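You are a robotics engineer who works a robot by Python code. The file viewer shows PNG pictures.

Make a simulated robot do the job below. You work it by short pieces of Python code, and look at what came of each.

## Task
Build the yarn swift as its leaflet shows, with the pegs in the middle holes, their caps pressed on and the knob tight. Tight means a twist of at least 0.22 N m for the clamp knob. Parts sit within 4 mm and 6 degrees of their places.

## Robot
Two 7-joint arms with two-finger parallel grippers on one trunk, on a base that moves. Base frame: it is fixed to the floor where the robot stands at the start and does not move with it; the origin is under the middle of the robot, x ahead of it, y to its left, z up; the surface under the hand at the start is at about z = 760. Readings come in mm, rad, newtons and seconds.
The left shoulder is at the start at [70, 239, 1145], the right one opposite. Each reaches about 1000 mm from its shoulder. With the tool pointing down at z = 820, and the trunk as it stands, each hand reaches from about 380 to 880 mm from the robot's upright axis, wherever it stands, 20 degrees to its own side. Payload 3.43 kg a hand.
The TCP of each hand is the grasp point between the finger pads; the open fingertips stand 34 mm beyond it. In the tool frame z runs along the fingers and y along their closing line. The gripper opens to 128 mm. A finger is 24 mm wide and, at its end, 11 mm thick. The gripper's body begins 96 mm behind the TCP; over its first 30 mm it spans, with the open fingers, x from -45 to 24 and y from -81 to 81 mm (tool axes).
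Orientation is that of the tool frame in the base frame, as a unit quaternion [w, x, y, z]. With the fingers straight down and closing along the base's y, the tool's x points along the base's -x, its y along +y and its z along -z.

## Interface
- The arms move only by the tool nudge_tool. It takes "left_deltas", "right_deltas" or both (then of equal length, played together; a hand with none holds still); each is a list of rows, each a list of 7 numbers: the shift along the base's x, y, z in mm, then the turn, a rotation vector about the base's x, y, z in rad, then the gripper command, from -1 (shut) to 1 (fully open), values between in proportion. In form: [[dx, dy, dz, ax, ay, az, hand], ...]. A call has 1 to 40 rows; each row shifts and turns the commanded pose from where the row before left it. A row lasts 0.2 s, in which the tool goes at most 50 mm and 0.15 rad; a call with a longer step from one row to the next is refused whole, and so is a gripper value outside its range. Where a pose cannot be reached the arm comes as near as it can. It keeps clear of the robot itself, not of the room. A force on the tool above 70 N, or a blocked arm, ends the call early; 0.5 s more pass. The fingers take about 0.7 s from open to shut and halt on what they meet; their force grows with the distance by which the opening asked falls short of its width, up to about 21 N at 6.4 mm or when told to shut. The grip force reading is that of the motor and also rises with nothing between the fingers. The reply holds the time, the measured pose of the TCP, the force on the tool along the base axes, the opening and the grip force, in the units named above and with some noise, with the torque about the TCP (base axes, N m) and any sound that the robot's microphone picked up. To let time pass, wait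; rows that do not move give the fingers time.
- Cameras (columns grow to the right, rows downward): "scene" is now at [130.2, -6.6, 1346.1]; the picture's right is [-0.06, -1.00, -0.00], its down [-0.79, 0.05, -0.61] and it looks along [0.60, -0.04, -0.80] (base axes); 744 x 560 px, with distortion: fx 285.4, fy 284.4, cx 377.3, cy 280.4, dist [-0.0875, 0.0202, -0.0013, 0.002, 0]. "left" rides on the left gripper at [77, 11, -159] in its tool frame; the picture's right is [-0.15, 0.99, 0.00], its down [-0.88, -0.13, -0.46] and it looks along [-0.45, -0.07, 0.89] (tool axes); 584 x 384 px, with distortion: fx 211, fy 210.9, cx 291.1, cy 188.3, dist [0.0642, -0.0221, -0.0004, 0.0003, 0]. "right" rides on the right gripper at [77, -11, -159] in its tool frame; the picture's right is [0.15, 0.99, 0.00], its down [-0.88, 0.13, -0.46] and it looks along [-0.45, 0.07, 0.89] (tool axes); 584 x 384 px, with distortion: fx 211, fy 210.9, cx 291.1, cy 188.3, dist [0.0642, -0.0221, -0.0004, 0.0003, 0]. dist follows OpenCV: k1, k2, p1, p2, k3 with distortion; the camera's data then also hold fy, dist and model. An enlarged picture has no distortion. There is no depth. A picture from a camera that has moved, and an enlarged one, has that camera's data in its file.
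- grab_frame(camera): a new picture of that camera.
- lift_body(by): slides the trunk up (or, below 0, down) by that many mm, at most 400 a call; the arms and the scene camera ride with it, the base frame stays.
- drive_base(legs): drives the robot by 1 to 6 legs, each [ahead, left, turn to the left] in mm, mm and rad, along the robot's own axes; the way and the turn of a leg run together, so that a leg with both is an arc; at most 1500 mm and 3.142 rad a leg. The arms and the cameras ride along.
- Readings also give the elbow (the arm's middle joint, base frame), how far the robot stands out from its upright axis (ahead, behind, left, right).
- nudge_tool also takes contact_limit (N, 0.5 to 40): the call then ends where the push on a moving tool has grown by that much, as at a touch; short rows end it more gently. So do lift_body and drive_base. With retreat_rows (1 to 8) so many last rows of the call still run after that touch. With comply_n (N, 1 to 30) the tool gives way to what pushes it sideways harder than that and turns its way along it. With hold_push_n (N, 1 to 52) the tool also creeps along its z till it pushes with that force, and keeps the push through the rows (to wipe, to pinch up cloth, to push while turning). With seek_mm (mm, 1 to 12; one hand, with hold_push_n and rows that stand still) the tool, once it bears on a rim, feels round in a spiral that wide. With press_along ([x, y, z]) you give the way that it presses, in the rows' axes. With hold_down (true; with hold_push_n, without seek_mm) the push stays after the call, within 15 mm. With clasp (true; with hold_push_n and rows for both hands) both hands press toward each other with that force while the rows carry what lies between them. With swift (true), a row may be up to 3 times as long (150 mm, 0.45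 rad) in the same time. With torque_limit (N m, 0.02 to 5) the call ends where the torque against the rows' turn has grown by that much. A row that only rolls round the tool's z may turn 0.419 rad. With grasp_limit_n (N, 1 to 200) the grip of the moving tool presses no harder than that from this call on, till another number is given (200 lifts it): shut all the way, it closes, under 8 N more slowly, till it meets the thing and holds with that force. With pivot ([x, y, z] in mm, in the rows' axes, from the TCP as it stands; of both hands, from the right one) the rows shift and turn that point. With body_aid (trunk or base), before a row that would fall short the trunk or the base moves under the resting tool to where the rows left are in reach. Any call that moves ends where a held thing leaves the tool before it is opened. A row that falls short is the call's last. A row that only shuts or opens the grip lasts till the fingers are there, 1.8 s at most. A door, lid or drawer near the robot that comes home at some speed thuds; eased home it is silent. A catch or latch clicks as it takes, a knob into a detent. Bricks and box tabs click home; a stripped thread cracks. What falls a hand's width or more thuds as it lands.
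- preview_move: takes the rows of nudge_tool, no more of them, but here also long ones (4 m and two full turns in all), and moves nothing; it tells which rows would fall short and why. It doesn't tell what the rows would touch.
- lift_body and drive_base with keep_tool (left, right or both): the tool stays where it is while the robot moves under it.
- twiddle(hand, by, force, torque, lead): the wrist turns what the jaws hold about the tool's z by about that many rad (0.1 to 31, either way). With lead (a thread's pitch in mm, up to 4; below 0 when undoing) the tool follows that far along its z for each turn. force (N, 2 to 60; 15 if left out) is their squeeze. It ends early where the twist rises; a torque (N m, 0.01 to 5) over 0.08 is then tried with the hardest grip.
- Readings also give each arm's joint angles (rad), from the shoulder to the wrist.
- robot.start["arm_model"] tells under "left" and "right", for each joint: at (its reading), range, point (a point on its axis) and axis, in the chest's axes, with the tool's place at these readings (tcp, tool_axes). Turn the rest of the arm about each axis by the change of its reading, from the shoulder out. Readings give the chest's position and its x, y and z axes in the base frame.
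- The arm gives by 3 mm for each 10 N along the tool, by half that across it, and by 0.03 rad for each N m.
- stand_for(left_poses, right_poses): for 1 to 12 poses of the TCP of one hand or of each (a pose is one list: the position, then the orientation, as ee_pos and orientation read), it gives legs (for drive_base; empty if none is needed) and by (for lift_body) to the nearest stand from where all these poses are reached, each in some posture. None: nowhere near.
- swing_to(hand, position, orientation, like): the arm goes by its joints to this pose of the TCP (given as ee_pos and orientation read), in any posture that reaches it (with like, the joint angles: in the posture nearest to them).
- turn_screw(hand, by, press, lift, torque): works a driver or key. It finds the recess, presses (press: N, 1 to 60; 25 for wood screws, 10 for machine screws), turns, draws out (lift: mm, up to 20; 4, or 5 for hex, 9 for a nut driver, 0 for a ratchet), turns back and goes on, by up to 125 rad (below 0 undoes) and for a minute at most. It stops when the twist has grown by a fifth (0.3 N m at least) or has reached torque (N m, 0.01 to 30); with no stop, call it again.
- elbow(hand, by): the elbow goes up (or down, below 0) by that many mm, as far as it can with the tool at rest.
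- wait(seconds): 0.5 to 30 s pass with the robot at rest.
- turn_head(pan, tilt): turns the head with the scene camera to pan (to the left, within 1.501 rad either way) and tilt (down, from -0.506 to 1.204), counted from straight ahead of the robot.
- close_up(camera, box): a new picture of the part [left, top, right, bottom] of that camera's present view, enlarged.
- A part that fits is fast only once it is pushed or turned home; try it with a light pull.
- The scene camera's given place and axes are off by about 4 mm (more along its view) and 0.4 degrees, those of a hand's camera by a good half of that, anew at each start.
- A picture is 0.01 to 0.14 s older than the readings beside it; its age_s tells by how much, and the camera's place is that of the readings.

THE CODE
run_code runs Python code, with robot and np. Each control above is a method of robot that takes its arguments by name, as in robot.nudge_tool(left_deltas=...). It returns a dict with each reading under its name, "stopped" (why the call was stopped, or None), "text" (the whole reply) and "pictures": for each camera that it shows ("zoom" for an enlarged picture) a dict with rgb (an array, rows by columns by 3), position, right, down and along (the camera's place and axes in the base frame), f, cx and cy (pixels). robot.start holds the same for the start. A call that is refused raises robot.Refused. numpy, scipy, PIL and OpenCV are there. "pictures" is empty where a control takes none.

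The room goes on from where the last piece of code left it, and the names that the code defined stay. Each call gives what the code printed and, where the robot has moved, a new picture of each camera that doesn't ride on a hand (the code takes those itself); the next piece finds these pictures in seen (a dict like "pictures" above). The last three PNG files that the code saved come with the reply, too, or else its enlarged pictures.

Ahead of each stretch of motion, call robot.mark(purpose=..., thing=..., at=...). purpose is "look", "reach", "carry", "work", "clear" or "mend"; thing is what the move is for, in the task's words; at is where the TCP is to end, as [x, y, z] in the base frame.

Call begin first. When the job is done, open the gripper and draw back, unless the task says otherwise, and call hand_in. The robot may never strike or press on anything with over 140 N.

Request:
begin()

```text
The code runs in /workdir/runs/start0.
t: 0.0
left_ee_pos: [642.9, -4.5, 1023.2]
left_orientation: [-0.001, -0.001, 1.0, 0.001]
left_contact_force: [0.5, 0.9, -0.3]
left_ft_torque: [0.01, 0.01, 0.0]
left_finger_gap: 128.1
left_gripper_force: 0.2
left_joint angles: [1.517, 0.159, -1.15, 1.408, 1.442, -1.967, 1.213]
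left_elbow: [496.7, 279.3, 1136.4]
right_ee_pos: [398.7, -337.1, 1068.0]
right_orientation: [-0.001, 0.0, 1.0, 0.001]
right_contact_force: [-0.9, 0.0, -0.1]
right_ft_torque: [-0.02, 0.01, -0.02]
right_finger_gap: 128.0
right_gripper_force: 0.1
right_joint angles: [-0.204, 2.328, 0.326, 2.32, 2.178, -1.124, 0.815]
right_elbow: [162.9, -542.0, 1431.6]
trunk travel left (down, up): [-625.0, 315.0]
robot x, y, heading: [-2.3, 1.7, 0.001]
stands out: [694.0, 299.0, 357.0, 632.0]
chest position: [4.7, -1.9, 1144.3]
chest axes: [[1.0, 0.0, -0.0037], [0.0, 1.0, 0.0014], [0.0037, -0.0014, 1.0]]
head pan, tilt: [-0.063, 0.916]
at 0 s; pictures: scene
```

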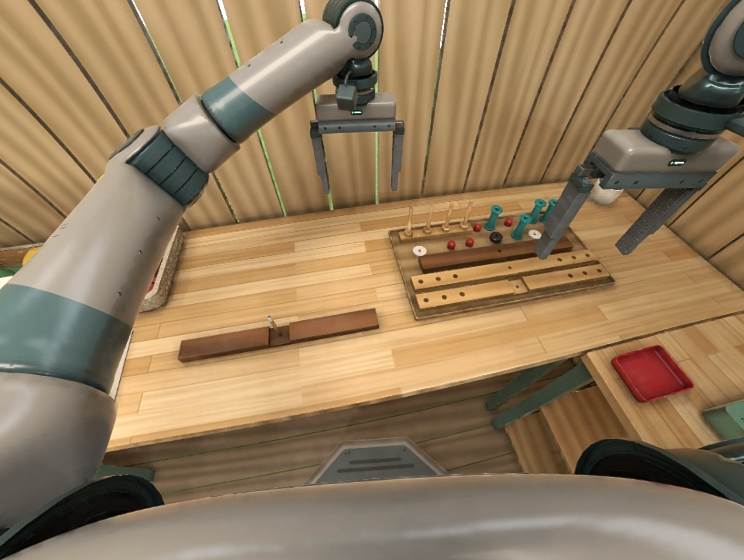

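```python
from PIL import Image
import json
print(robot.start.keys())
print({k:v for k,v in robot.start['pictures']['scene'].items() if k!='rgb'})
print(robot.start['arm_model'])
r=robot.close_up(camera='scene',box=[380,180,630,340])
Image.fromarray(r['pictures']['zoom']['rgb']).save('a.png')
print({k:v for k,v in r['pictures']['zoom'].items() if k!='rgb'}, r['pictures']['zoom']['rgb'].shape)
r=robot.grab_frame(camera='left');Image.fromarray(r['pictures']['left']['rgb']).save('b.png')
r=robot.grab_frame(camera='right');Image.fromarray(r['pictures']['right']['rgb']).save('c.png')
print(r['text'])
```

```text
dict_keys(['stopped', 'text', 't', 'left_ee_pos', 'left_orientation', 'left_contact_force', 'left_ft_torque', 'left_finger_gap', 'left_gripper_force', 'left_joint angles', 'left_elbow', 'right_ee_pos', 'right_orientation', 'right_contact_force', 'right_ft_torque', 'right_finger_gap', 'right_gripper_force', 'right_joint angles', 'right_elbow', 'trunk travel left (down, up)', 'robot x, y, heading', 'stands out', 'chest position', 'chest axes', 'head pan, tilt', 'pictures', 'arm_model'])
{'position': array([ 130.2,   -6.6, 1346.1]), 'right': array([-0.0627, -0.998 , -0.0011]), 'down': array([-0.7945,  0.0506, -0.6051]), 'along': array([ 0.604 , -0.037 , -0.7961]), 'f': 285.4, 'cx': 377.3, 'cy': 280.4, 'fy': 284.4, 'dist': array([-0.0875,  0.0202, -0.0013,  0.002 ,  0.    ]), 'model': 'radial', 'age_s': 0.051}
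{'left': {'at': [1.51704, 0.15882, -1.14982, 1.40831, 1.44077, -1.96646, 1.21248], 'range': [[-1.15192, 2.96706], [-0.40143, 2.56563], [-2.56563, 2.56563], [0.03491, 2.51327], [-2.86234, 2.86234], [-2.00713, 2.00713], [-3.00197, 3.00197]], 'point': [[65.7, 164.8, 0.4], [65.7, 241.0, 0.3], [192.5, 261.3, -6.1], [493.6, 279.3, -7.9], [559.2, 196.2, 30.3], [632.9, -1.4, 119.3], [633.2, -1.5, 64.3]], 'axis': [[0.0, -1.0, 0.0014], [0.0501, 0.0014, 0.9987], [-0.9862, -0.1581, 0.0497], [0.0188, -0.4047, -0.9142], [-0.322, 0.8632, -0.3888], [-0.9361, -0.3517, -0.0054], [-0.0063, 0.0015, 1.0]], 'slides': [False, False, False, False, False, False, False], 'tcp': [634.4, -1.7, -116.7], 'tool_axes': [[-1.0, -0.0011, -0.0063], [-0.001, 1.0, -0.0015], [0.0063, -0.0015, -1.0]]}, 'right': {'at': [-0.2049, 2.32757, 0.32707, 2.31972, 2.17887, -1.12329, 0.81559], 'range': [[-1.15192, 2.96706], [-0.40143, 2.56563], [-2.56563, 2.56563], [0.03491, 2.51327], [-2.86234, 2.86234], [-2.00713, 2.00713], [-3.00197, 3.00197]], 'point': [[65.7, -161.7, 0.8], [65.7, -237.9, 0.9], [83.4, -331.2, 87.5], [156.3, -541.8, 290.8], [248.1, -483.6, 261.5], [390.1, -333.4, 163.1], [390.4, -333.5, 108.1]], 'axis': [[0.0, -1.0, 0.0014], [-0.9798, 0.0003, 0.1999], [0.1372, -0.7261, 0.6737], [-0.1772, 0.6512, 0.7379], [0.6204, 0.656, -0.4299], [0.7283, -0.6852, 0.0054], [0.0061, -0.0014, -1.0]], 'slides': [False, False, False, False, False, False, False], 'tcp': [391.5, -333.7, -72.9], 'tool_axes': [[-1.0, -0.0003, -0.0061], [-0.0003, 1.0, -0.0014], [0.0061, -0.0014, -1.0]]}}
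{'position': array([ 130.2,   -6.6, 1346.1]), 'right': array([-0.0627, -0.998 , -0.0011]), 'down': array([-0.7945,  0.0506, -0.6051]), 'along': array([ 0.604 , -0.037 , -0.7961]), 'f': 796.3, 'cx': -7.5, 'cy': 342.3, 'age_s': 0.051} (564, 744, 3)
taken
at 0 s; pictures: a.png, b.png, c.png
```

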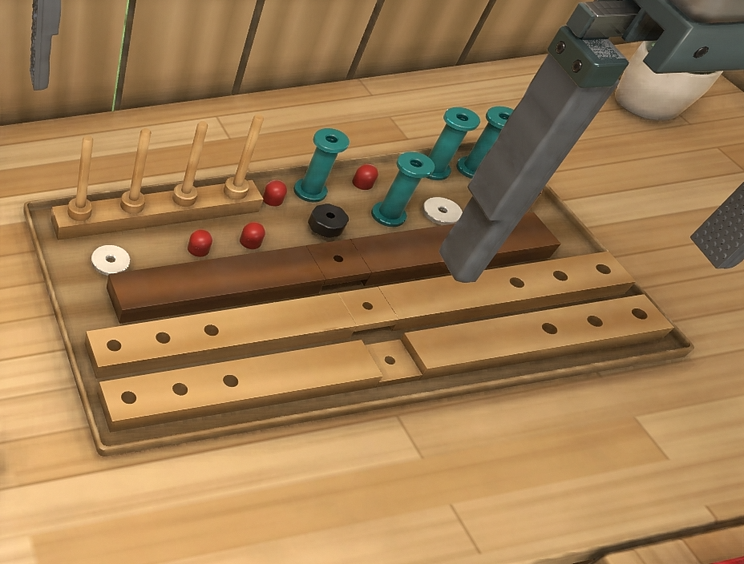

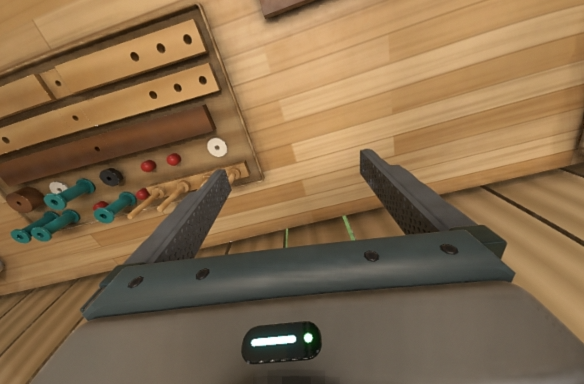

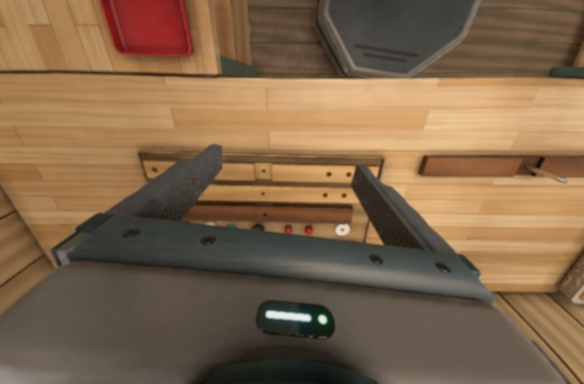

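```python
def zoom(cam,box,name):
    r=robot.close_up(camera=cam,box=box)
    p=r['pictures']['zoom']
    Image.fromarray(p['rgb']).save(name)
    return p
zoom('scene',[0,200,260,460],'a.png')
zoom('scene',[165,280,395,390],'b.png')
zoom('left',[0,120,200,260],'c.png')
```

```text
at 0 s; pictures: a.png, b.png, c.png
```

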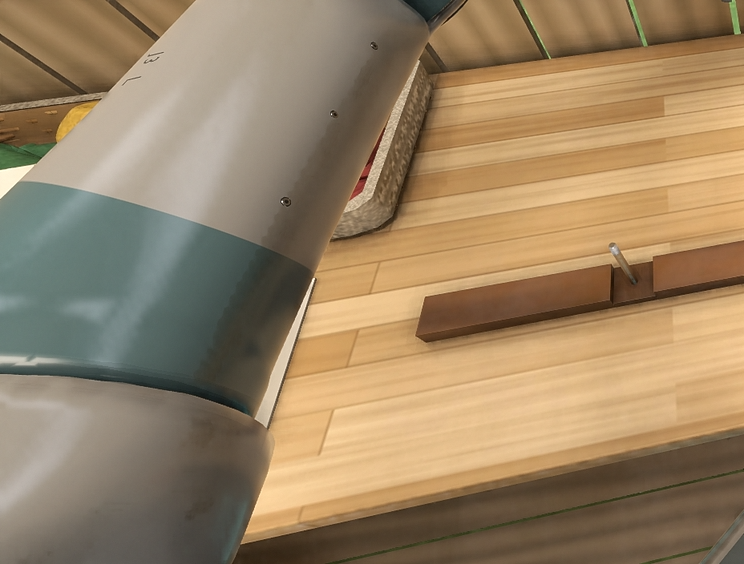

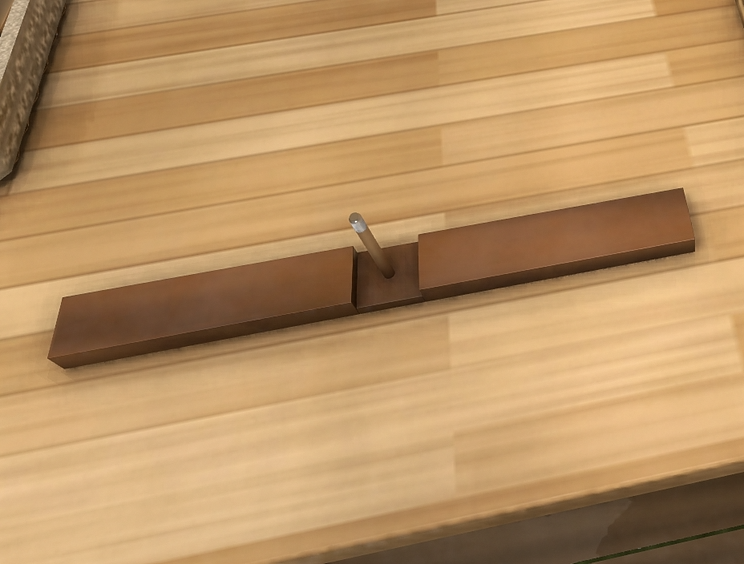

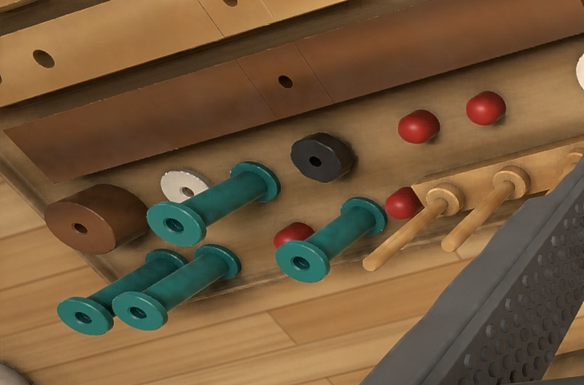

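```python
import cv2
from scipy.spatial.transform import Rotation as Rot
np.set_printoptions(precision=3,suppress=True,linewidth=150)
def ray(p,u,v):
    fx=p['f']; fy=p.get('fy',fx)
    if 'dist' in p and p['dist'] is not None:
        K=np.array([[fx,0,p['cx']],[0,fy,p['cy']],[0,0,1.]])
        xy=cv2.undistortPointsIter(np.array([[[u,v]]],float),K,np.array(p['dist'],float),None,None,(cv2.TERM_CRITERIA_COUNT|cv2.TERM_CRITERIA_EPS,100,1e-9))[0,0]
    else:
        xy=np.array([(u-p['cx'])/fx,(v-p['cy'])/fy])
    d=xy[0]*np.array(p['right'])+xy[1]*np.array(p['down'])+np.array(p['along'])
    return np.array(p['position'],float),d/np.linalg.norm(d)
def onz(p,u,v,z):
    o,d=ray(p,u,v); return o+d*(z-o[2])/d[2]
def proj(p,X):
    X=np.atleast_2d(np.array(X,float))-p['position']
    c=np.stack([X@p['right'],X@p['down'],X@p['along']],1)
    fx=p['f']; fy=p.get('fy',fx)
    K=np.array([[fx,0,p['cx']],[0,fy,p['cy']],[0,0,1.]])
    d=np.array(p.get('dist',np.zeros(5)),float)
    return cv2.projectPoints(c,np.zeros(3),np.zeros(3),K,d)[0][:,0,:].squeeze()
def tri(*obs):
    A=np.zeros((3,3));b=np.zeros(3);rs=[]
    for p,u,v in obs:
        o,d=ray(p,u,v);M=np.eye(3)-np.outer(d,d);A+=M;b+=M@o;rs.append((o,M))
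    X=np.linalg.solve(A,b)
    return X,[round(float(np.linalg.norm(M@(X-o))),2) for o,M in rs]
S0=robot.start['pictures']['scene']
for n,(u,v,z) in dict(leaf1=(131,330,760),leaf2=(114,398,760),leaf3=(0,280,760),bolt=(279,335,770),footL=(181,352,780),footR=(378,318,780),trayNL=(416,319,765),trayNR=(615,283,765),trayFL=(389,230,765),edge1=(110,452,760),edge2=(600,347,760),back1=(185,232,760),back2=(590,180,760),basket=(165,305,760)).items():
    print(n,onz(S0,u,v,z))
L0=robot.grab_frame(camera='left')['pictures']['left'];R0=robot.grab_frame(camera='right')['pictures']['right']
print({k:v for k,v in L0.items() if k!='rgb'})
print(tri((S0,419,252),(L0,218,147),(R0,343,230)))
print(tri((S0,517,285),(L0,58,83),(R0,264,171)))
print(tri((S0,269,318),(R0,564,180)))
zoom('right',[400,110,584,250],'a.png')
zoom('left',[400,60,584,220],'b.png')
```

```text
leaf1 [460.825 571.716 760.   ]
leaf2 [299.124 537.149 760.   ]
leaf3 [ 642.456 1050.703  760.   ]
bolt [427.041 196.608 770.   ]
footL [389.913 407.411 780.   ]
footR [452.311 -27.734 780.   ]
trayNL [ 452.463 -116.234  765.   ]
trayNR [ 521.097 -665.777  765.   ]
trayFL [756.707 -79.944 765.   ]
edge1 [198.258 496.933 760.   ]
edge2 [ 350.407 -528.577  760.   ]
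back1 [802.121 553.624 760.   ]
back2 [ 999.494 -863.492  760.   ]
basket [529.834 510.368 760.   ]
{'position': array([ 566. ,    6.1, 1182.6]), 'right': array([0.145, 0.989, 0.002]), 'down': array([ 0.881, -0.13 ,  0.455]), 'along': array([ 0.45 , -0.065, -0.891]), 'f': 211.0, 'cx': 291.1, 'cy': 188.3, 'fy': 210.9, 'dist': array([ 0.064, -0.022, -0.   ,  0.   ,  0.   ]), 'model': 'radial', 'age_s': 0.026}
(array([ 663.03 , -154.719,  766.317]), [1.13, 0.5, 0.84])
(array([ 521.004, -381.139,  775.959]), [3.8, 2.27, 2.69])
(array([424.794, 194.393, 847.863]), [1.36, 1.36])
at 0 s; pictures: a.png, b.png
```

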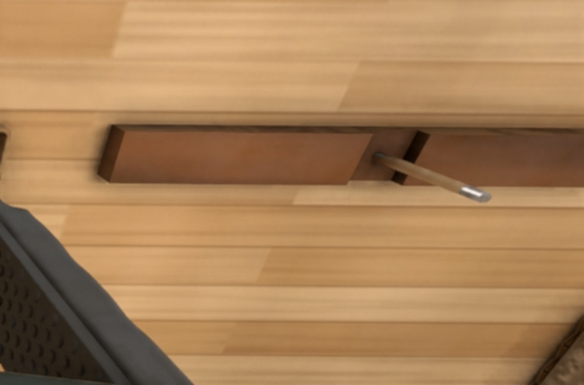

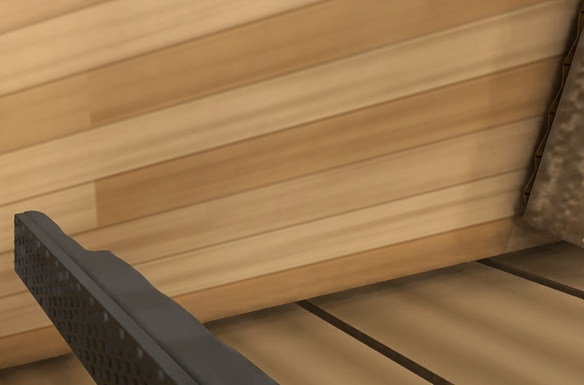

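```python
r=robot.preview_move(left_deltas=[[-200,480,20,0,0,0,1]])
print(r['text'])
print(r.keys())
import inspect
print([m for m in dir(robot) if not m.startswith('_')])
```

```text
every row is in reach
dict_keys(['stopped', 'text', 'every row is in reach', 'pictures'])
['Refused', 'start']
at 0 s; pictures: scene
```

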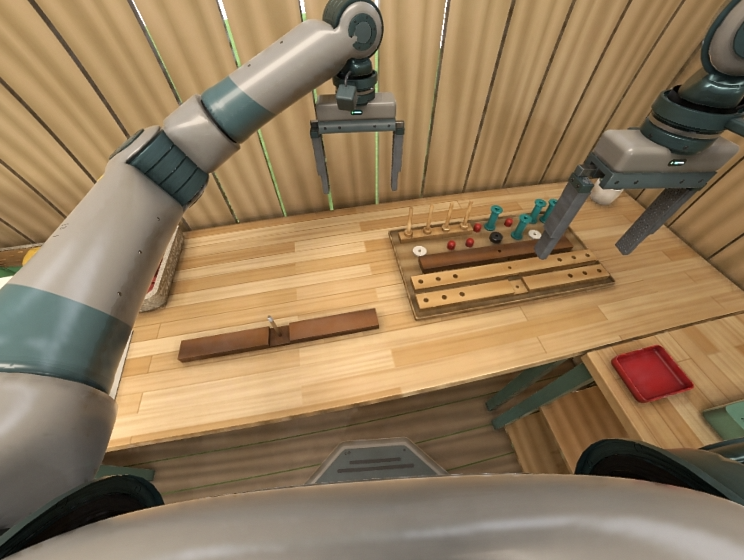

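```python
Z={}
Z['L0a']=zoom('left',[0,150,140,250],'a.png')
Z['L0b']=zoom('left',[115,125,265,225],'b.png')
Z['L0c']=zoom('left',[0,0,240,160],'c.png')
Z['S0a']=zoom('scene',[385,185,509,278],'s0a.png')
Z['S0b']=zoom('scene',[465,185,589,278],'s0b.png')
Z['S0c']=zoom('scene',[400,235,524,328],'s0c.png')
Z['S0d']=zoom('scene',[495,225,619,318],'s0d.png')
Z['S0e']=zoom('scene',[220,285,344,378],'s0e.png')
Z['S0f']=zoom('scene',[165,280,395,390],'s0f.png')
Z['R0a']=zoom('right',[130,140,390,250],'r0a.png')
Z['R0b']=zoom('right',[480,130,584,200],'r0b.png')
for k,n in (('L0a','a.png'),('L0b','b.png'),('L0c','c.png')): Image.fromarray(Z[k]['rgb']).save(n)
```

```text
at 0 s; pictures: a.png, b.png, c.png
```

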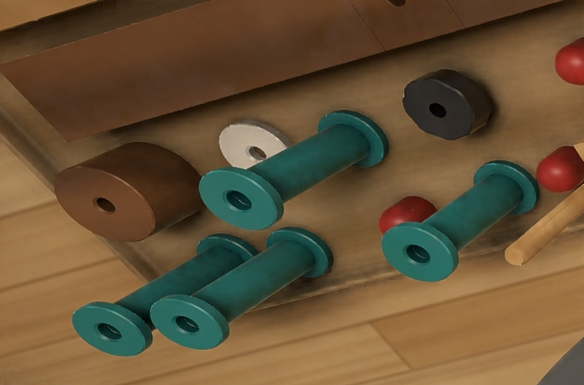

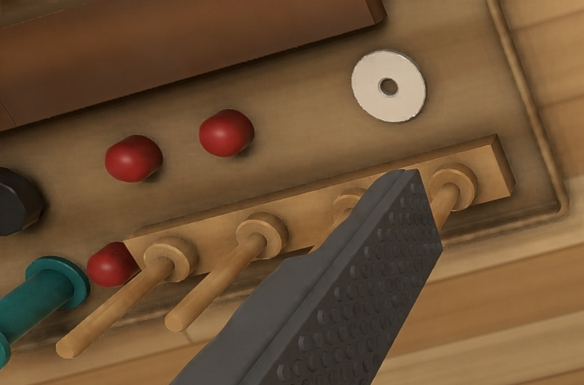

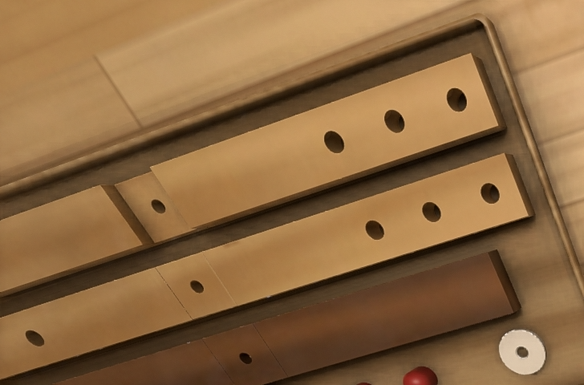

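View /workdir/runs/start0/s0a.png

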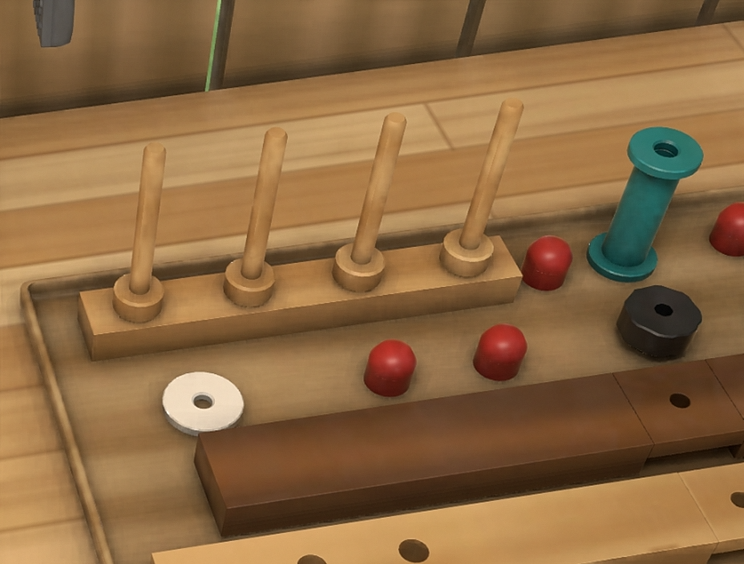

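View /workdir/runs/start0/s0b.png

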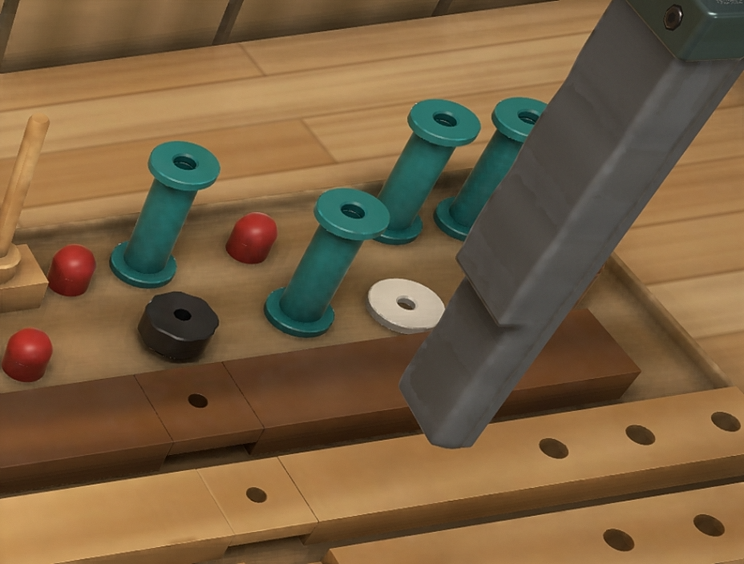

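```python
ST=dict(robot.start)
def upd(r):
    for k,v in r.items():
        if k not in('pictures',): ST[k]=v
    return r
def q2R(q): return Rot.from_quat([q[1],q[2],q[3],q[0]])
def R2q(R): q=R.as_quat(); return [q[3],q[0],q[1],q[2]]
def pose(h): return np.array(ST[h+'_ee_pos'],float),q2R(ST[h+'_orientation'])
DOWN=q2R([0,0,1,0])
def Rz(deg): return Rot.from_euler('z',deg,degrees=True)
def ori(yaw,tilt=0,roll=0):
    # yaw about base z; tilt>0 leans the fingers forward (along the yawed +x)
    return Rz(yaw)*Rot.from_euler('y',-tilt,degrees=True)*Rot.from_euler('x',roll,degrees=True)*DOWN
def g_of(mm): return float(np.clip(mm/64-1,-1,1))
GR={'left':1.0,'right':1.0}
def show(r,hs=('left','right')):
    print('t',r.get('t'),'stopped:',r.get('stopped'))
    for h in hs:
        if h+'_ee_pos' in r:
            R=q2R(r[h+'_orientation']); e=(R*DOWN.inv()).as_euler('ZYX',degrees=True)
            print(h,np.array(r[h+'_ee_pos']),'ypr',np.round(e,2),'F',r[h+'_contact_force'],'T',r[h+'_ft_torque'],'gap',r[h+'_finger_gap'],'gf',r[h+'_gripper_force'])
            print('   q',r[h+'_joint angles'],'elb',r[h+'_elbow'])
    std=set(robot.start.keys())
    for k in r:
        if k not in std: print('  *',k,':',r[k])
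def plan(h,wps,v=45,w=0.13,start=None,ease=True,blend=0):
    """wps: list of (pos,R or None,grip or None[,v]); returns rows"""
    p,R=start if start is not None else pose(h); g=GR[h]
    rows=[]
    for wp in wps:
        p1=np.array(wp[0],float);R1=wp[1] if wp[1] is not None else R;g1=wp[2] if len(wp)>2 and wp[2] is not None else g
        vv=wp[3] if len(wp)>3 else v
        rv=(R1*R.inv()).as_rotvec();d=p1-p
        n=int(max(1,np.ceil(np.linalg.norm(d)/vv),np.ceil(np.linalg.norm(rv)/w)))
        for i in range(n): rows.append([*(d/n),*(rv/n),g1])
        p,R,g=p1,R1,g1
    return [[float(x) for x in r] for r in rows]
def run(h,rows,quiet=False,**kw):
    r=robot.nudge_tool(**{h+'_deltas':rows},**kw);upd(r);GR[h]=rows[-1][6]
    if not quiet: show(r,(h,))
    return r
def go(h,wps,v=45,w=0.13,quiet=False,**kw):
    return run(h,plan(h,wps,v,w),quiet,**kw)
robot.mark(purpose='look',thing='leaflet',at=[440,520,1050])
r=go('left',[([440,520,1050],ori(0),1)])
r=upd(robot.turn_head(pan=0.6,tilt=0.916))
p=robot.grab_frame(camera='left')['pictures']['left'];Image.fromarray(p['rgb']).save('a.png');L1=p
```

```text
t 3.9 stopped: None
left [ 438.8  523.1 1049.9] ypr [0.   0.11 0.  ] F [-0.6, 0.5, -0.1] T [0.01, 0.01, 0.03] gap 128.1 gf 0.0
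   q [1.712, 1.445, -1.309, 1.969, 1.749, -1.932, 0.559] elb [152.7, 662.1, 1163.3]
  * left joints allow a turn about the tool's z of : [3.491, -2.443]
at 5 s; pictures: scene, a.png
```

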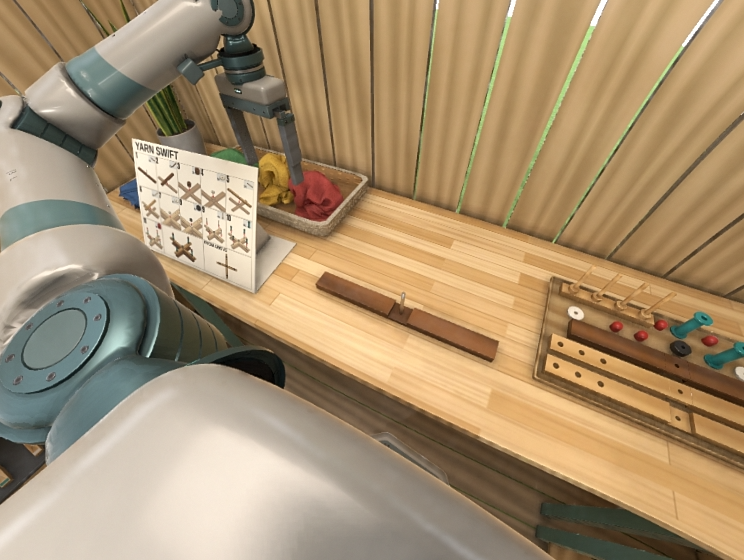

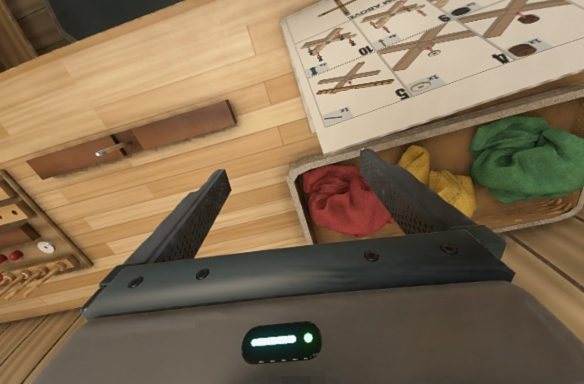

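```python
S1=seen['scene']
Z['lf']=zoom('scene',[100,130,310,295],'a.png')
Z['lf1']=zoom('scene',[125,135,265,240],'b.png')
Z['lf2']=zoom('scene',[130,195,270,300],'c.png')
```

```text
at 5 s; pictures: a.png, b.png, c.png
```

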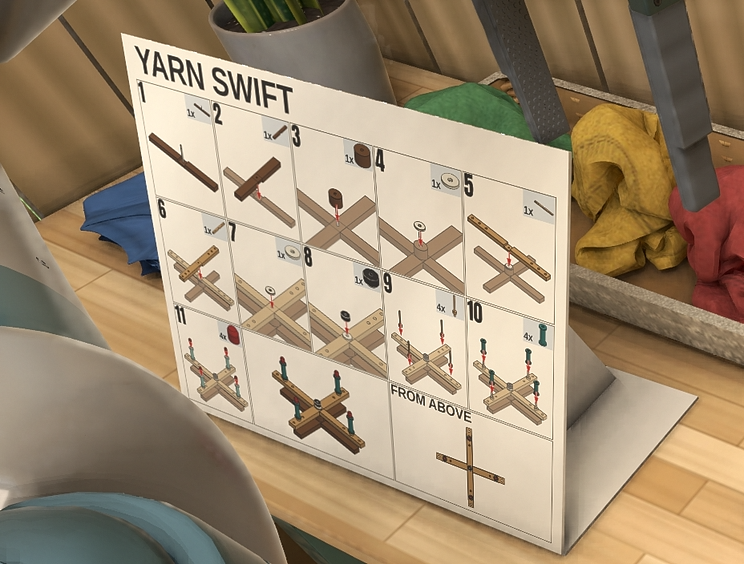

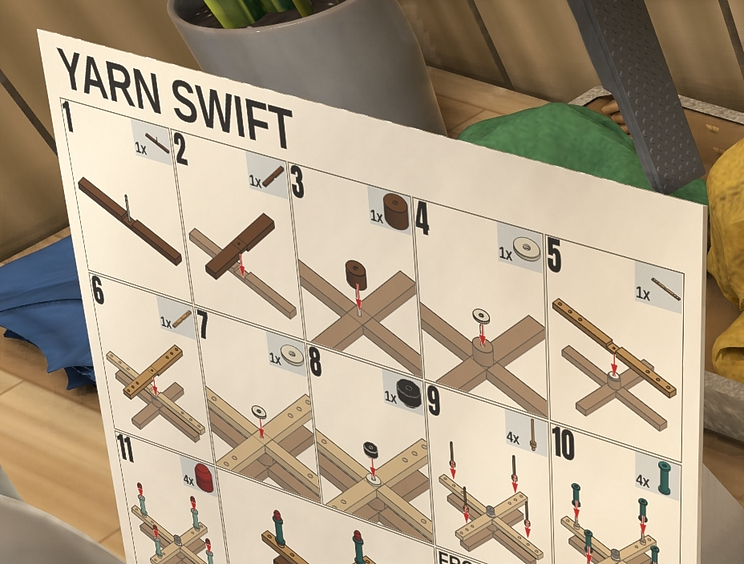

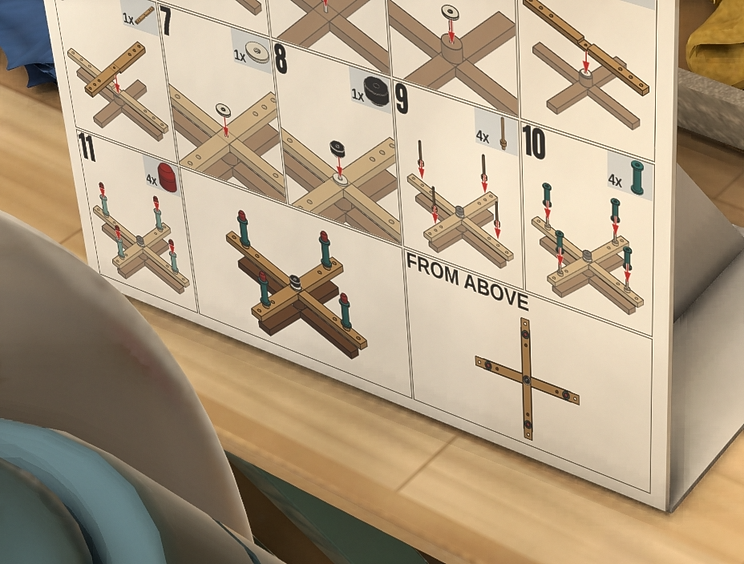

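```python
def rect(p,corners_world,W,H):
    uv=proj(p,corners_world).astype(np.float32)
    M=cv2.getPerspectiveTransform(uv,np.float32([[0,0],[W,0],[W,H],[0,H]]))
    return cv2.warpPerspective(p['rgb'],M,(W,H),flags=cv2.INTER_CUBIC)
p=Z['lf']
dirs=[ray(p,*uv) for uv in [(121,33),(571,152),(562,554),(192,405)]]
cw=np.array([o+d*800 for o,d in dirs])
imgs=[]
for box in ([120,130,244,223],[170,145,294,238],[125,185,249,278],[170,205,294,298]):
    q=zoom('scene',box,'t.png'); imgs.append(rect(q,cw,1800,1300))
out=np.zeros_like(imgs[0])
for im in imgs:
    m=cv2.erode((im.sum(2)>0).astype(np.uint8),np.ones((9,9)))>0
    out[m]=im[m]
Image.fromarray(out[130:900,:950]).save('a.png');Image.fromarray(out[130:900,850:]).save('b.png');Image.fromarray(out[820:]).save('c.png')
print(tri((Z['lf'],571,152),(L1,324,155)))
print(onz(Z['lf'],562,554,760),onz(Z['lf'],697,396,760),onz(L1,279,21,760))
```

```text
(array([ 421.901,  554.954, 1025.945]), [2.39, 2.39])
[272.209 530.336 760.   ] [461.422 566.665 760.   ] [274.383 526.064 760.   ]
at 5 s; pictures: a.png, b.png, c.png
```

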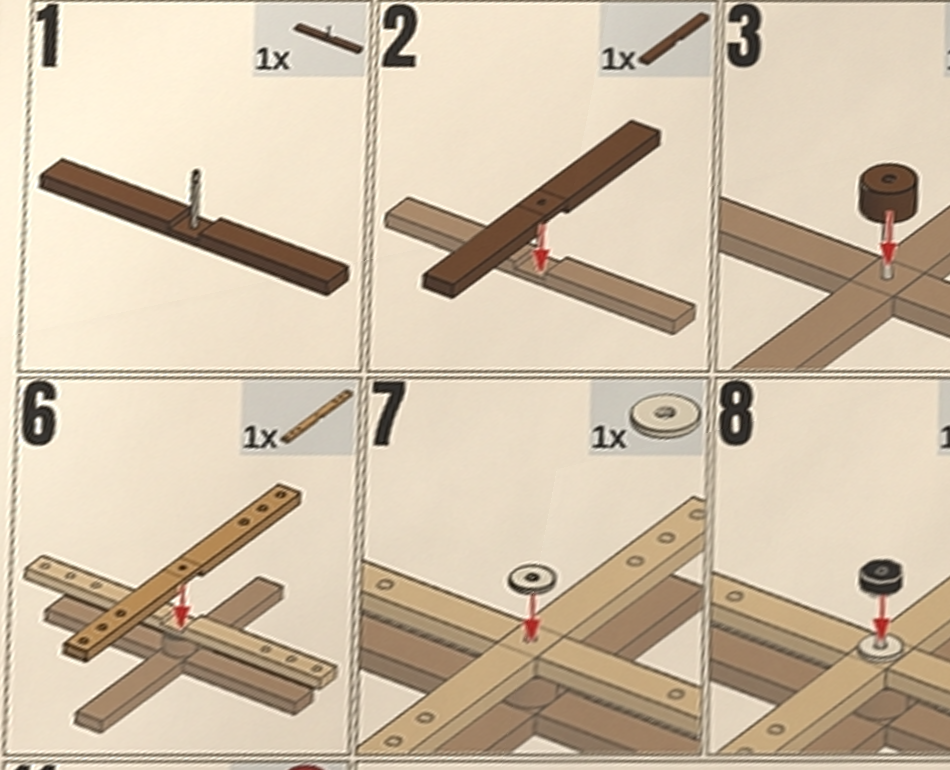

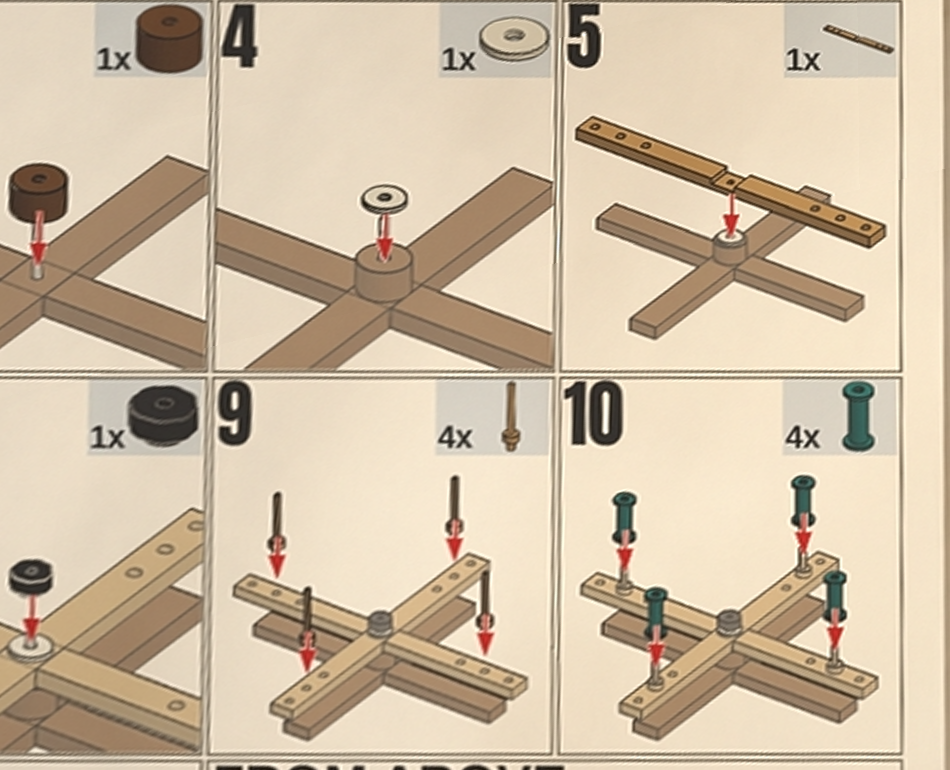

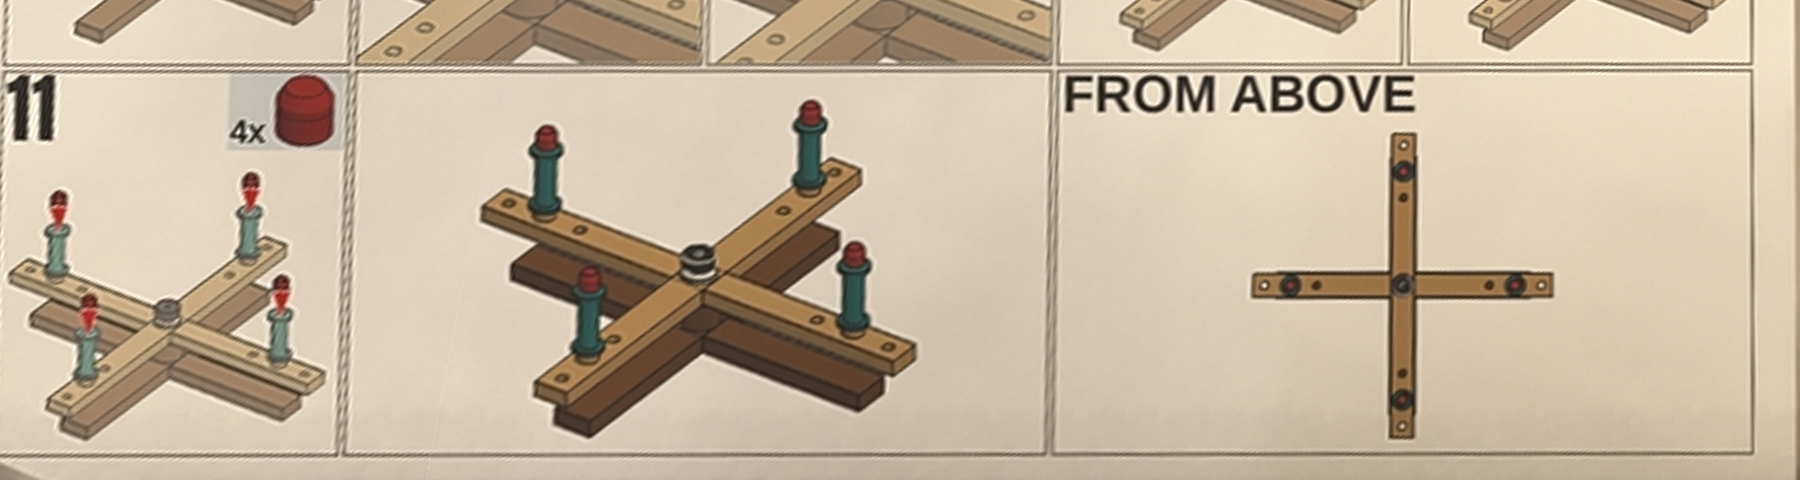

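```python
Z['S1a']=zoom('scene',[340,260,464,353],'s1a.png')
Z['S1b']=zoom('scene',[305,240,515,398],'a.png')
Z['S1c']=zoom('scene',[525,255,744,420],'b.png')
Z['L1a']=zoom('left',[15,80,250,200],'c.png')
Z['L1b']=zoom('left',[65,115,163,179],'l1b.png')
Z['L1c']=zoom('left',[0,190,120,310],'l1c.png')
```

```text
at 5 s; pictures: c.png, l1b.png, l1c.png
```

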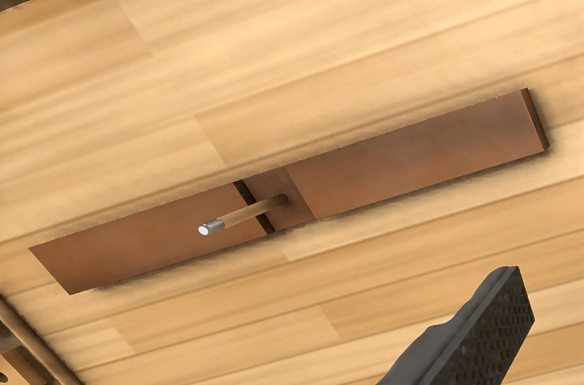

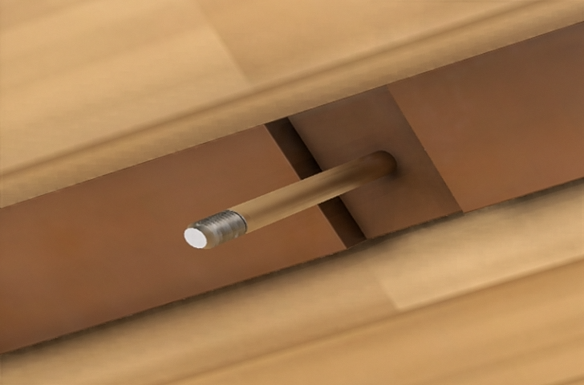

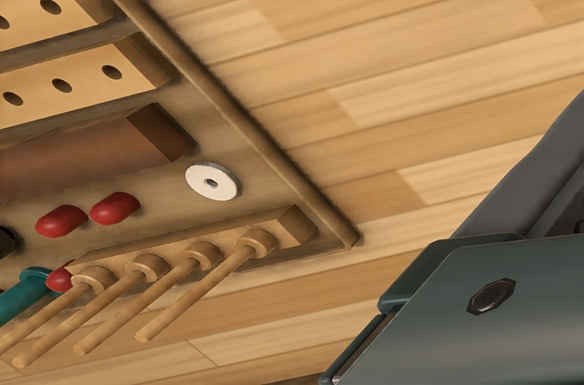

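View /workdir/runs/start0/s0c.png

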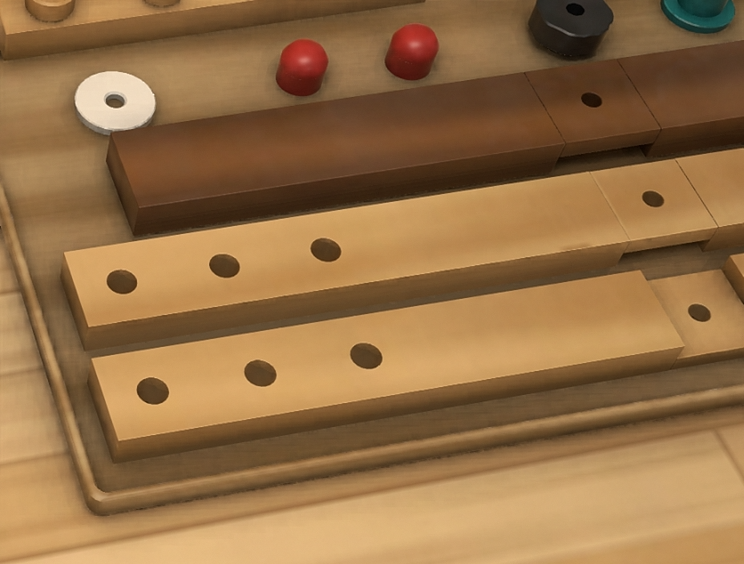

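View /workdir/runs/start0/s0d.png

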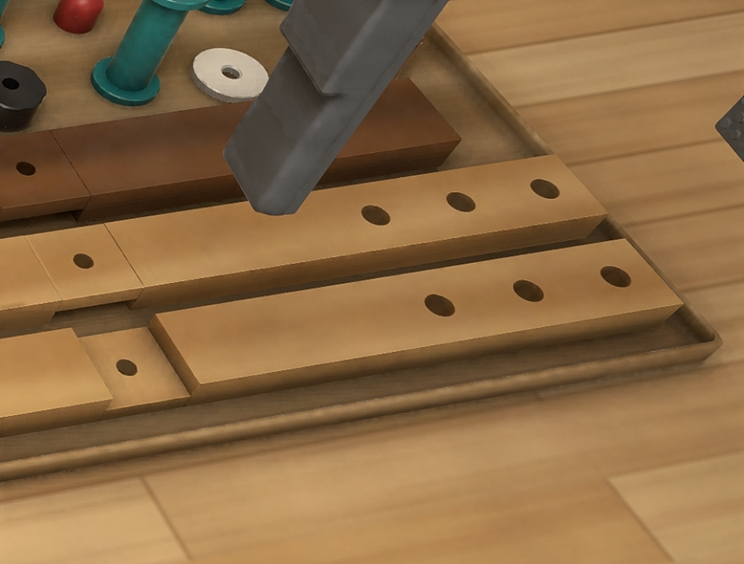

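View /workdir/runs/start0/s0e.png

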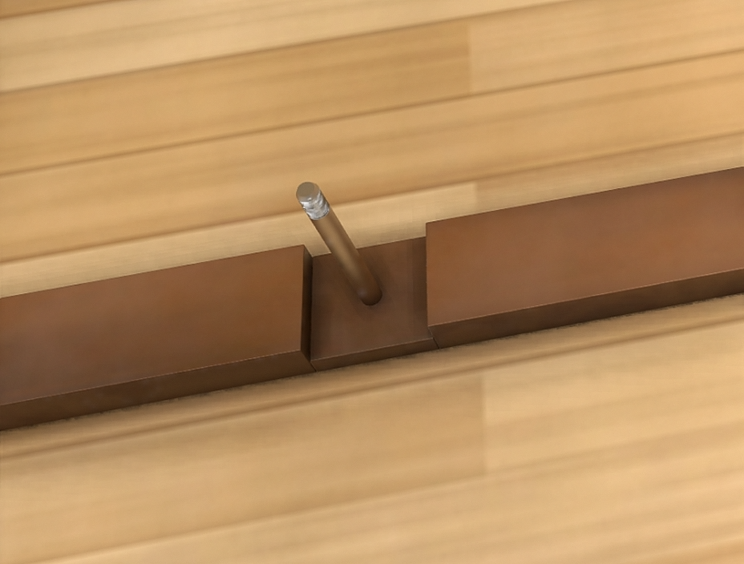

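View /workdir/runs/start0/r0a.png

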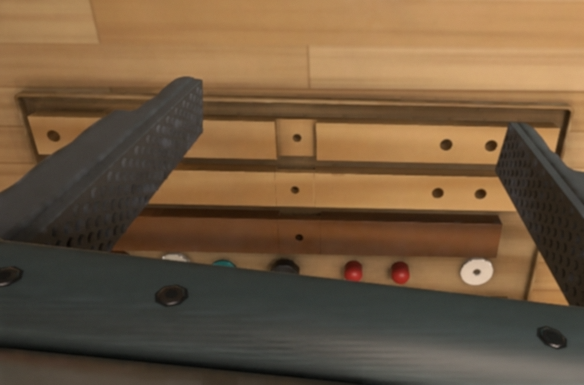

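```python
O={
'bolt_top':[('S0e',307,191),('L1b',196,238),('R0b',None,None)],
'hb':[('S0a',680,400.5),('S0c',591,100),('L0c',245.5,358),('R0a',299,237.5)],
'hu':[('S0c',653,199),('S0d',83.5,261),('L0c',196.5,287),('R0a',295,190)],
'hl':[('S0c',699,313),('S0d',127,367.5),('L0c',158,206.5),('R0a',297,138)],
'u_L3':[('S0c',122,282),('L0c',490,193),('L1c',112,72)],
'u_L2':[('S0c',224,266),('L0c',431.5,212),('R0a',481,193.5),('L1c',62,86)],
'u_L1':[('S0c',326,250),('L0c',374.5,230),('R0a',438,193),('L1c',13,99)],
'l_L3':[('S0c',152.5,391),('L0c',457,100)],
'l_L2':[('S0c',260.5,373),('L0c',394,121),('R0a',491,145.5)],
'l_L1':[('S0c',366,356),('L0c',334,142),('R0a',446,145)],
'u_R1':[('S0d',375,215),('L0c',34.5,338.5)],
'l_R3':[('S0d',615.5,276.5),('R0a',53,135)],
'w1':[('S0a',203,401),('L0b',388,86.5),('R0a',477,271.5),('L1c',211,182)],
'w2':[('S0b',406,302),('L0a',256,153)],
'knob':[('S0b',182,314),('L0a',437.5,110)],
'sp1':[('S0b',184.5,162),('L0a',418,253)],
'sp2':[('S0b',352,210),('L0a',237,200)],
'sp3':[('S0b',444.5,119),('L0a',188,324)],
'peg4':[('S0a',513,103),('L0b',66,350)],
'peg3':[('S0a',395.5,117),('L0b',175,324),('L1c',19,362)],
'peg2':[('S0a',276,132),('L1c',79,350)],
'peg1':[('S0a',154.5,148),('L1c',141,337)],
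'b_c1':[('S0c',112,133),('L0c',515,313)],
'b_c2':[('S0c',137,207),('L0c',497,251)],
'f_c1':[('S0f',49,358),('L1a',523,89)],
'f_c2':[('S0f',63,297),('L1a',545,151)],
'f_c3':[('S0f',683,188),('L1a',71,295)],
'f_c4':[('S0f',695,239),('L1a',28,248)],
}
P={}
for k,v in O.items():
    v=[(Z[a],b,c) for a,b,c in v if b is not None]
    P[k],e=tri(*v);print(k,P[k],e)
Image.fromarray(Z['R0b']['rgb']).save('a.png');Image.fromarray(Z['S1a']['rgb']).save('b.png')
```

```text
bolt_top [427.463 193.167 852.585] [1.47, 1.47]
hb [ 632.624 -368.674  786.567] [1.22, 1.04, 1.32, 1.38]
hu [ 576.385 -378.896  782.663] [0.99, 1.13, 1.22, 1.37]
hl [ 521.    -382.678  773.487] [0.93, 1.2, 1.52, 1.1]
u_L3 [ 547.515 -139.826  780.495] [1.06, 0.4, 0.9]
u_L2 [ 552.665 -184.36   780.698] [1.41, 0.48, 1.27, 0.54]
u_L1 [ 558.238 -229.537  780.656] [1.68, 0.22, 0.82, 0.95]
l_L3 [ 492.518 -143.355  781.067] [0.72, 0.72]
l_L2 [ 497.237 -188.562  781.185] [1.26, 0.71, 1.15]
l_L1 [ 502.94  -233.414  781.183] [1.15, 0.77, 0.77]
u_R1 [ 594.447 -526.591  783.839] [1.59, 1.59]
l_R3 [ 545.286 -615.399  790.739] [1.31, 1.31]
w1 [ 662.867 -156.46   767.568] [1.84, 0.89, 1.03, 1.65]
w2 [ 706.781 -507.178  772.611] [1.79, 1.79]
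knob [ 692.164 -379.739  786.618] [1.14, 1.14]
sp1 [ 748.288 -382.112  836.347] [1.37, 1.37]
sp2 [ 706.722 -451.174  836.929] [1.34, 1.34]
sp3 [ 772.841 -525.59   836.195] [1.87, 1.87]
peg4 [ 733.979 -293.658  878.126] [0.89, 0.89]
peg3 [ 728.22  -240.428  875.135] [2.61, 0.7, 3.28]
peg2 [ 720.644 -184.964  875.826] [2.43, 2.43]
peg1 [ 713.643 -130.071  875.997] [1.98, 1.98]
b_c1 [ 629.77  -147.288  783.886] [0.91, 0.91]
b_c2 [ 585.269 -149.234  783.546] [3.35, 3.35]
f_c1 [375.533 409.837 778.42 ] [1.48, 1.48]
f_c2 [419.588 415.076 780.889] [2.12, 2.12]
f_c3 [480.327 -22.767 778.454] [0.15, 0.15]
f_c4 [435.737 -29.01  779.256] [0.04, 0.04]
at 5 s; pictures: a.png, b.png
```

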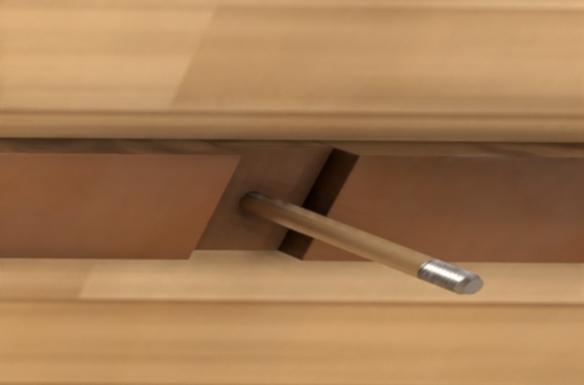

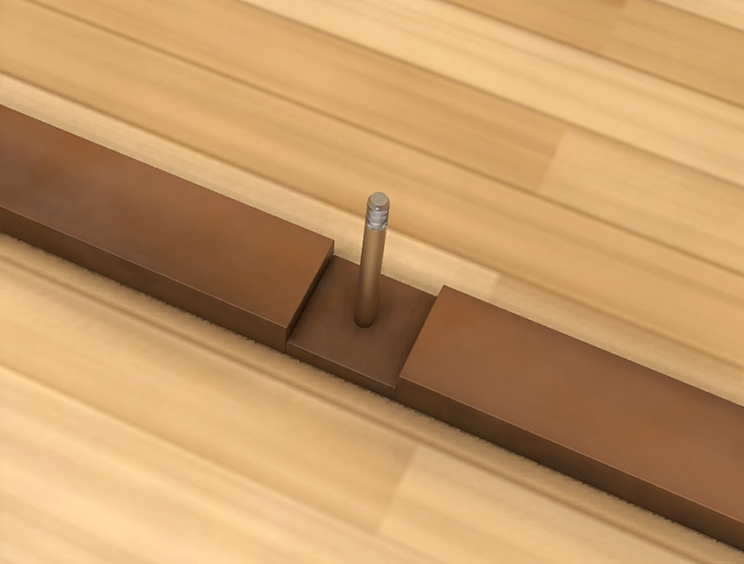

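```python
def tile(ims,cols,name):
    h=max(i.shape[0] for i in ims);w=max(i.shape[1] for i in ims)
    rows=(len(ims)+cols-1)//cols
    out=np.zeros((rows*h,cols*w,3),np.uint8)
    for k,i in enumerate(ims): out[(k//cols)*h:(k//cols)*h+i.shape[0],(k%cols)*w:(k%cols)*w+i.shape[1]]=i
    Image.fromarray(out).save(name)
def zm(cam,box):
    r=robot.close_up(camera=cam,box=[float(b) for b in box]);p=r['pictures']['zoom'];p['cam']=cam
    if cam!='scene': p['tcp']=pose(cam)
    return p
F={}
F['l1']=zm('left',[170,150,267,214]);F['l2']=zm('left',[330,130,427,194])
F['r1']=zm('right',[160,125,257,189]);F['r2']=zm('right',[320,145,417,209])
tile([F[k]['rgb'] for k in('l1','l2','r1','r2')],2,'a.png')
for k,h,s in(('l1','left',-1),('l2','left',1),('r1','right',-1),('r2','right',1)):
    p,R=pose(h)
    print(k,[np.round(proj(F[k],p+R.apply([x,s*y,34])),1).tolist() for x,y in((12,64),(-12,64),(12,75),(-12,75))])
F['s']=zm('scene',[235,110,335,200]);Image.fromarray(F['s']['rgb']).save('b.png')
r=robot.close_up(camera='left',box=[0,0,100,100]);print(r.keys())
```

```text
l1 [[329.9, 107.0], [370.0, 236.5], [264.7, 116.3], [307.8, 244.9]]
l2 [[174.8, 113.3], [175.6, 254.5], [246.5, 103.1], [243.6, 245.3]]
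r1 [[377.3, 129.3], [376.6, 271.0], [305.5, 119.0], [308.6, 261.8]]
r2 [[221.7, 123.3], [181.6, 253.3], [286.8, 132.6], [243.7, 261.7]]
dict_keys(['stopped', 'text', '3.82 times; it has an f, cx and cy of its own', 'pictures'])
at 5 s; pictures: a.png, b.png
```

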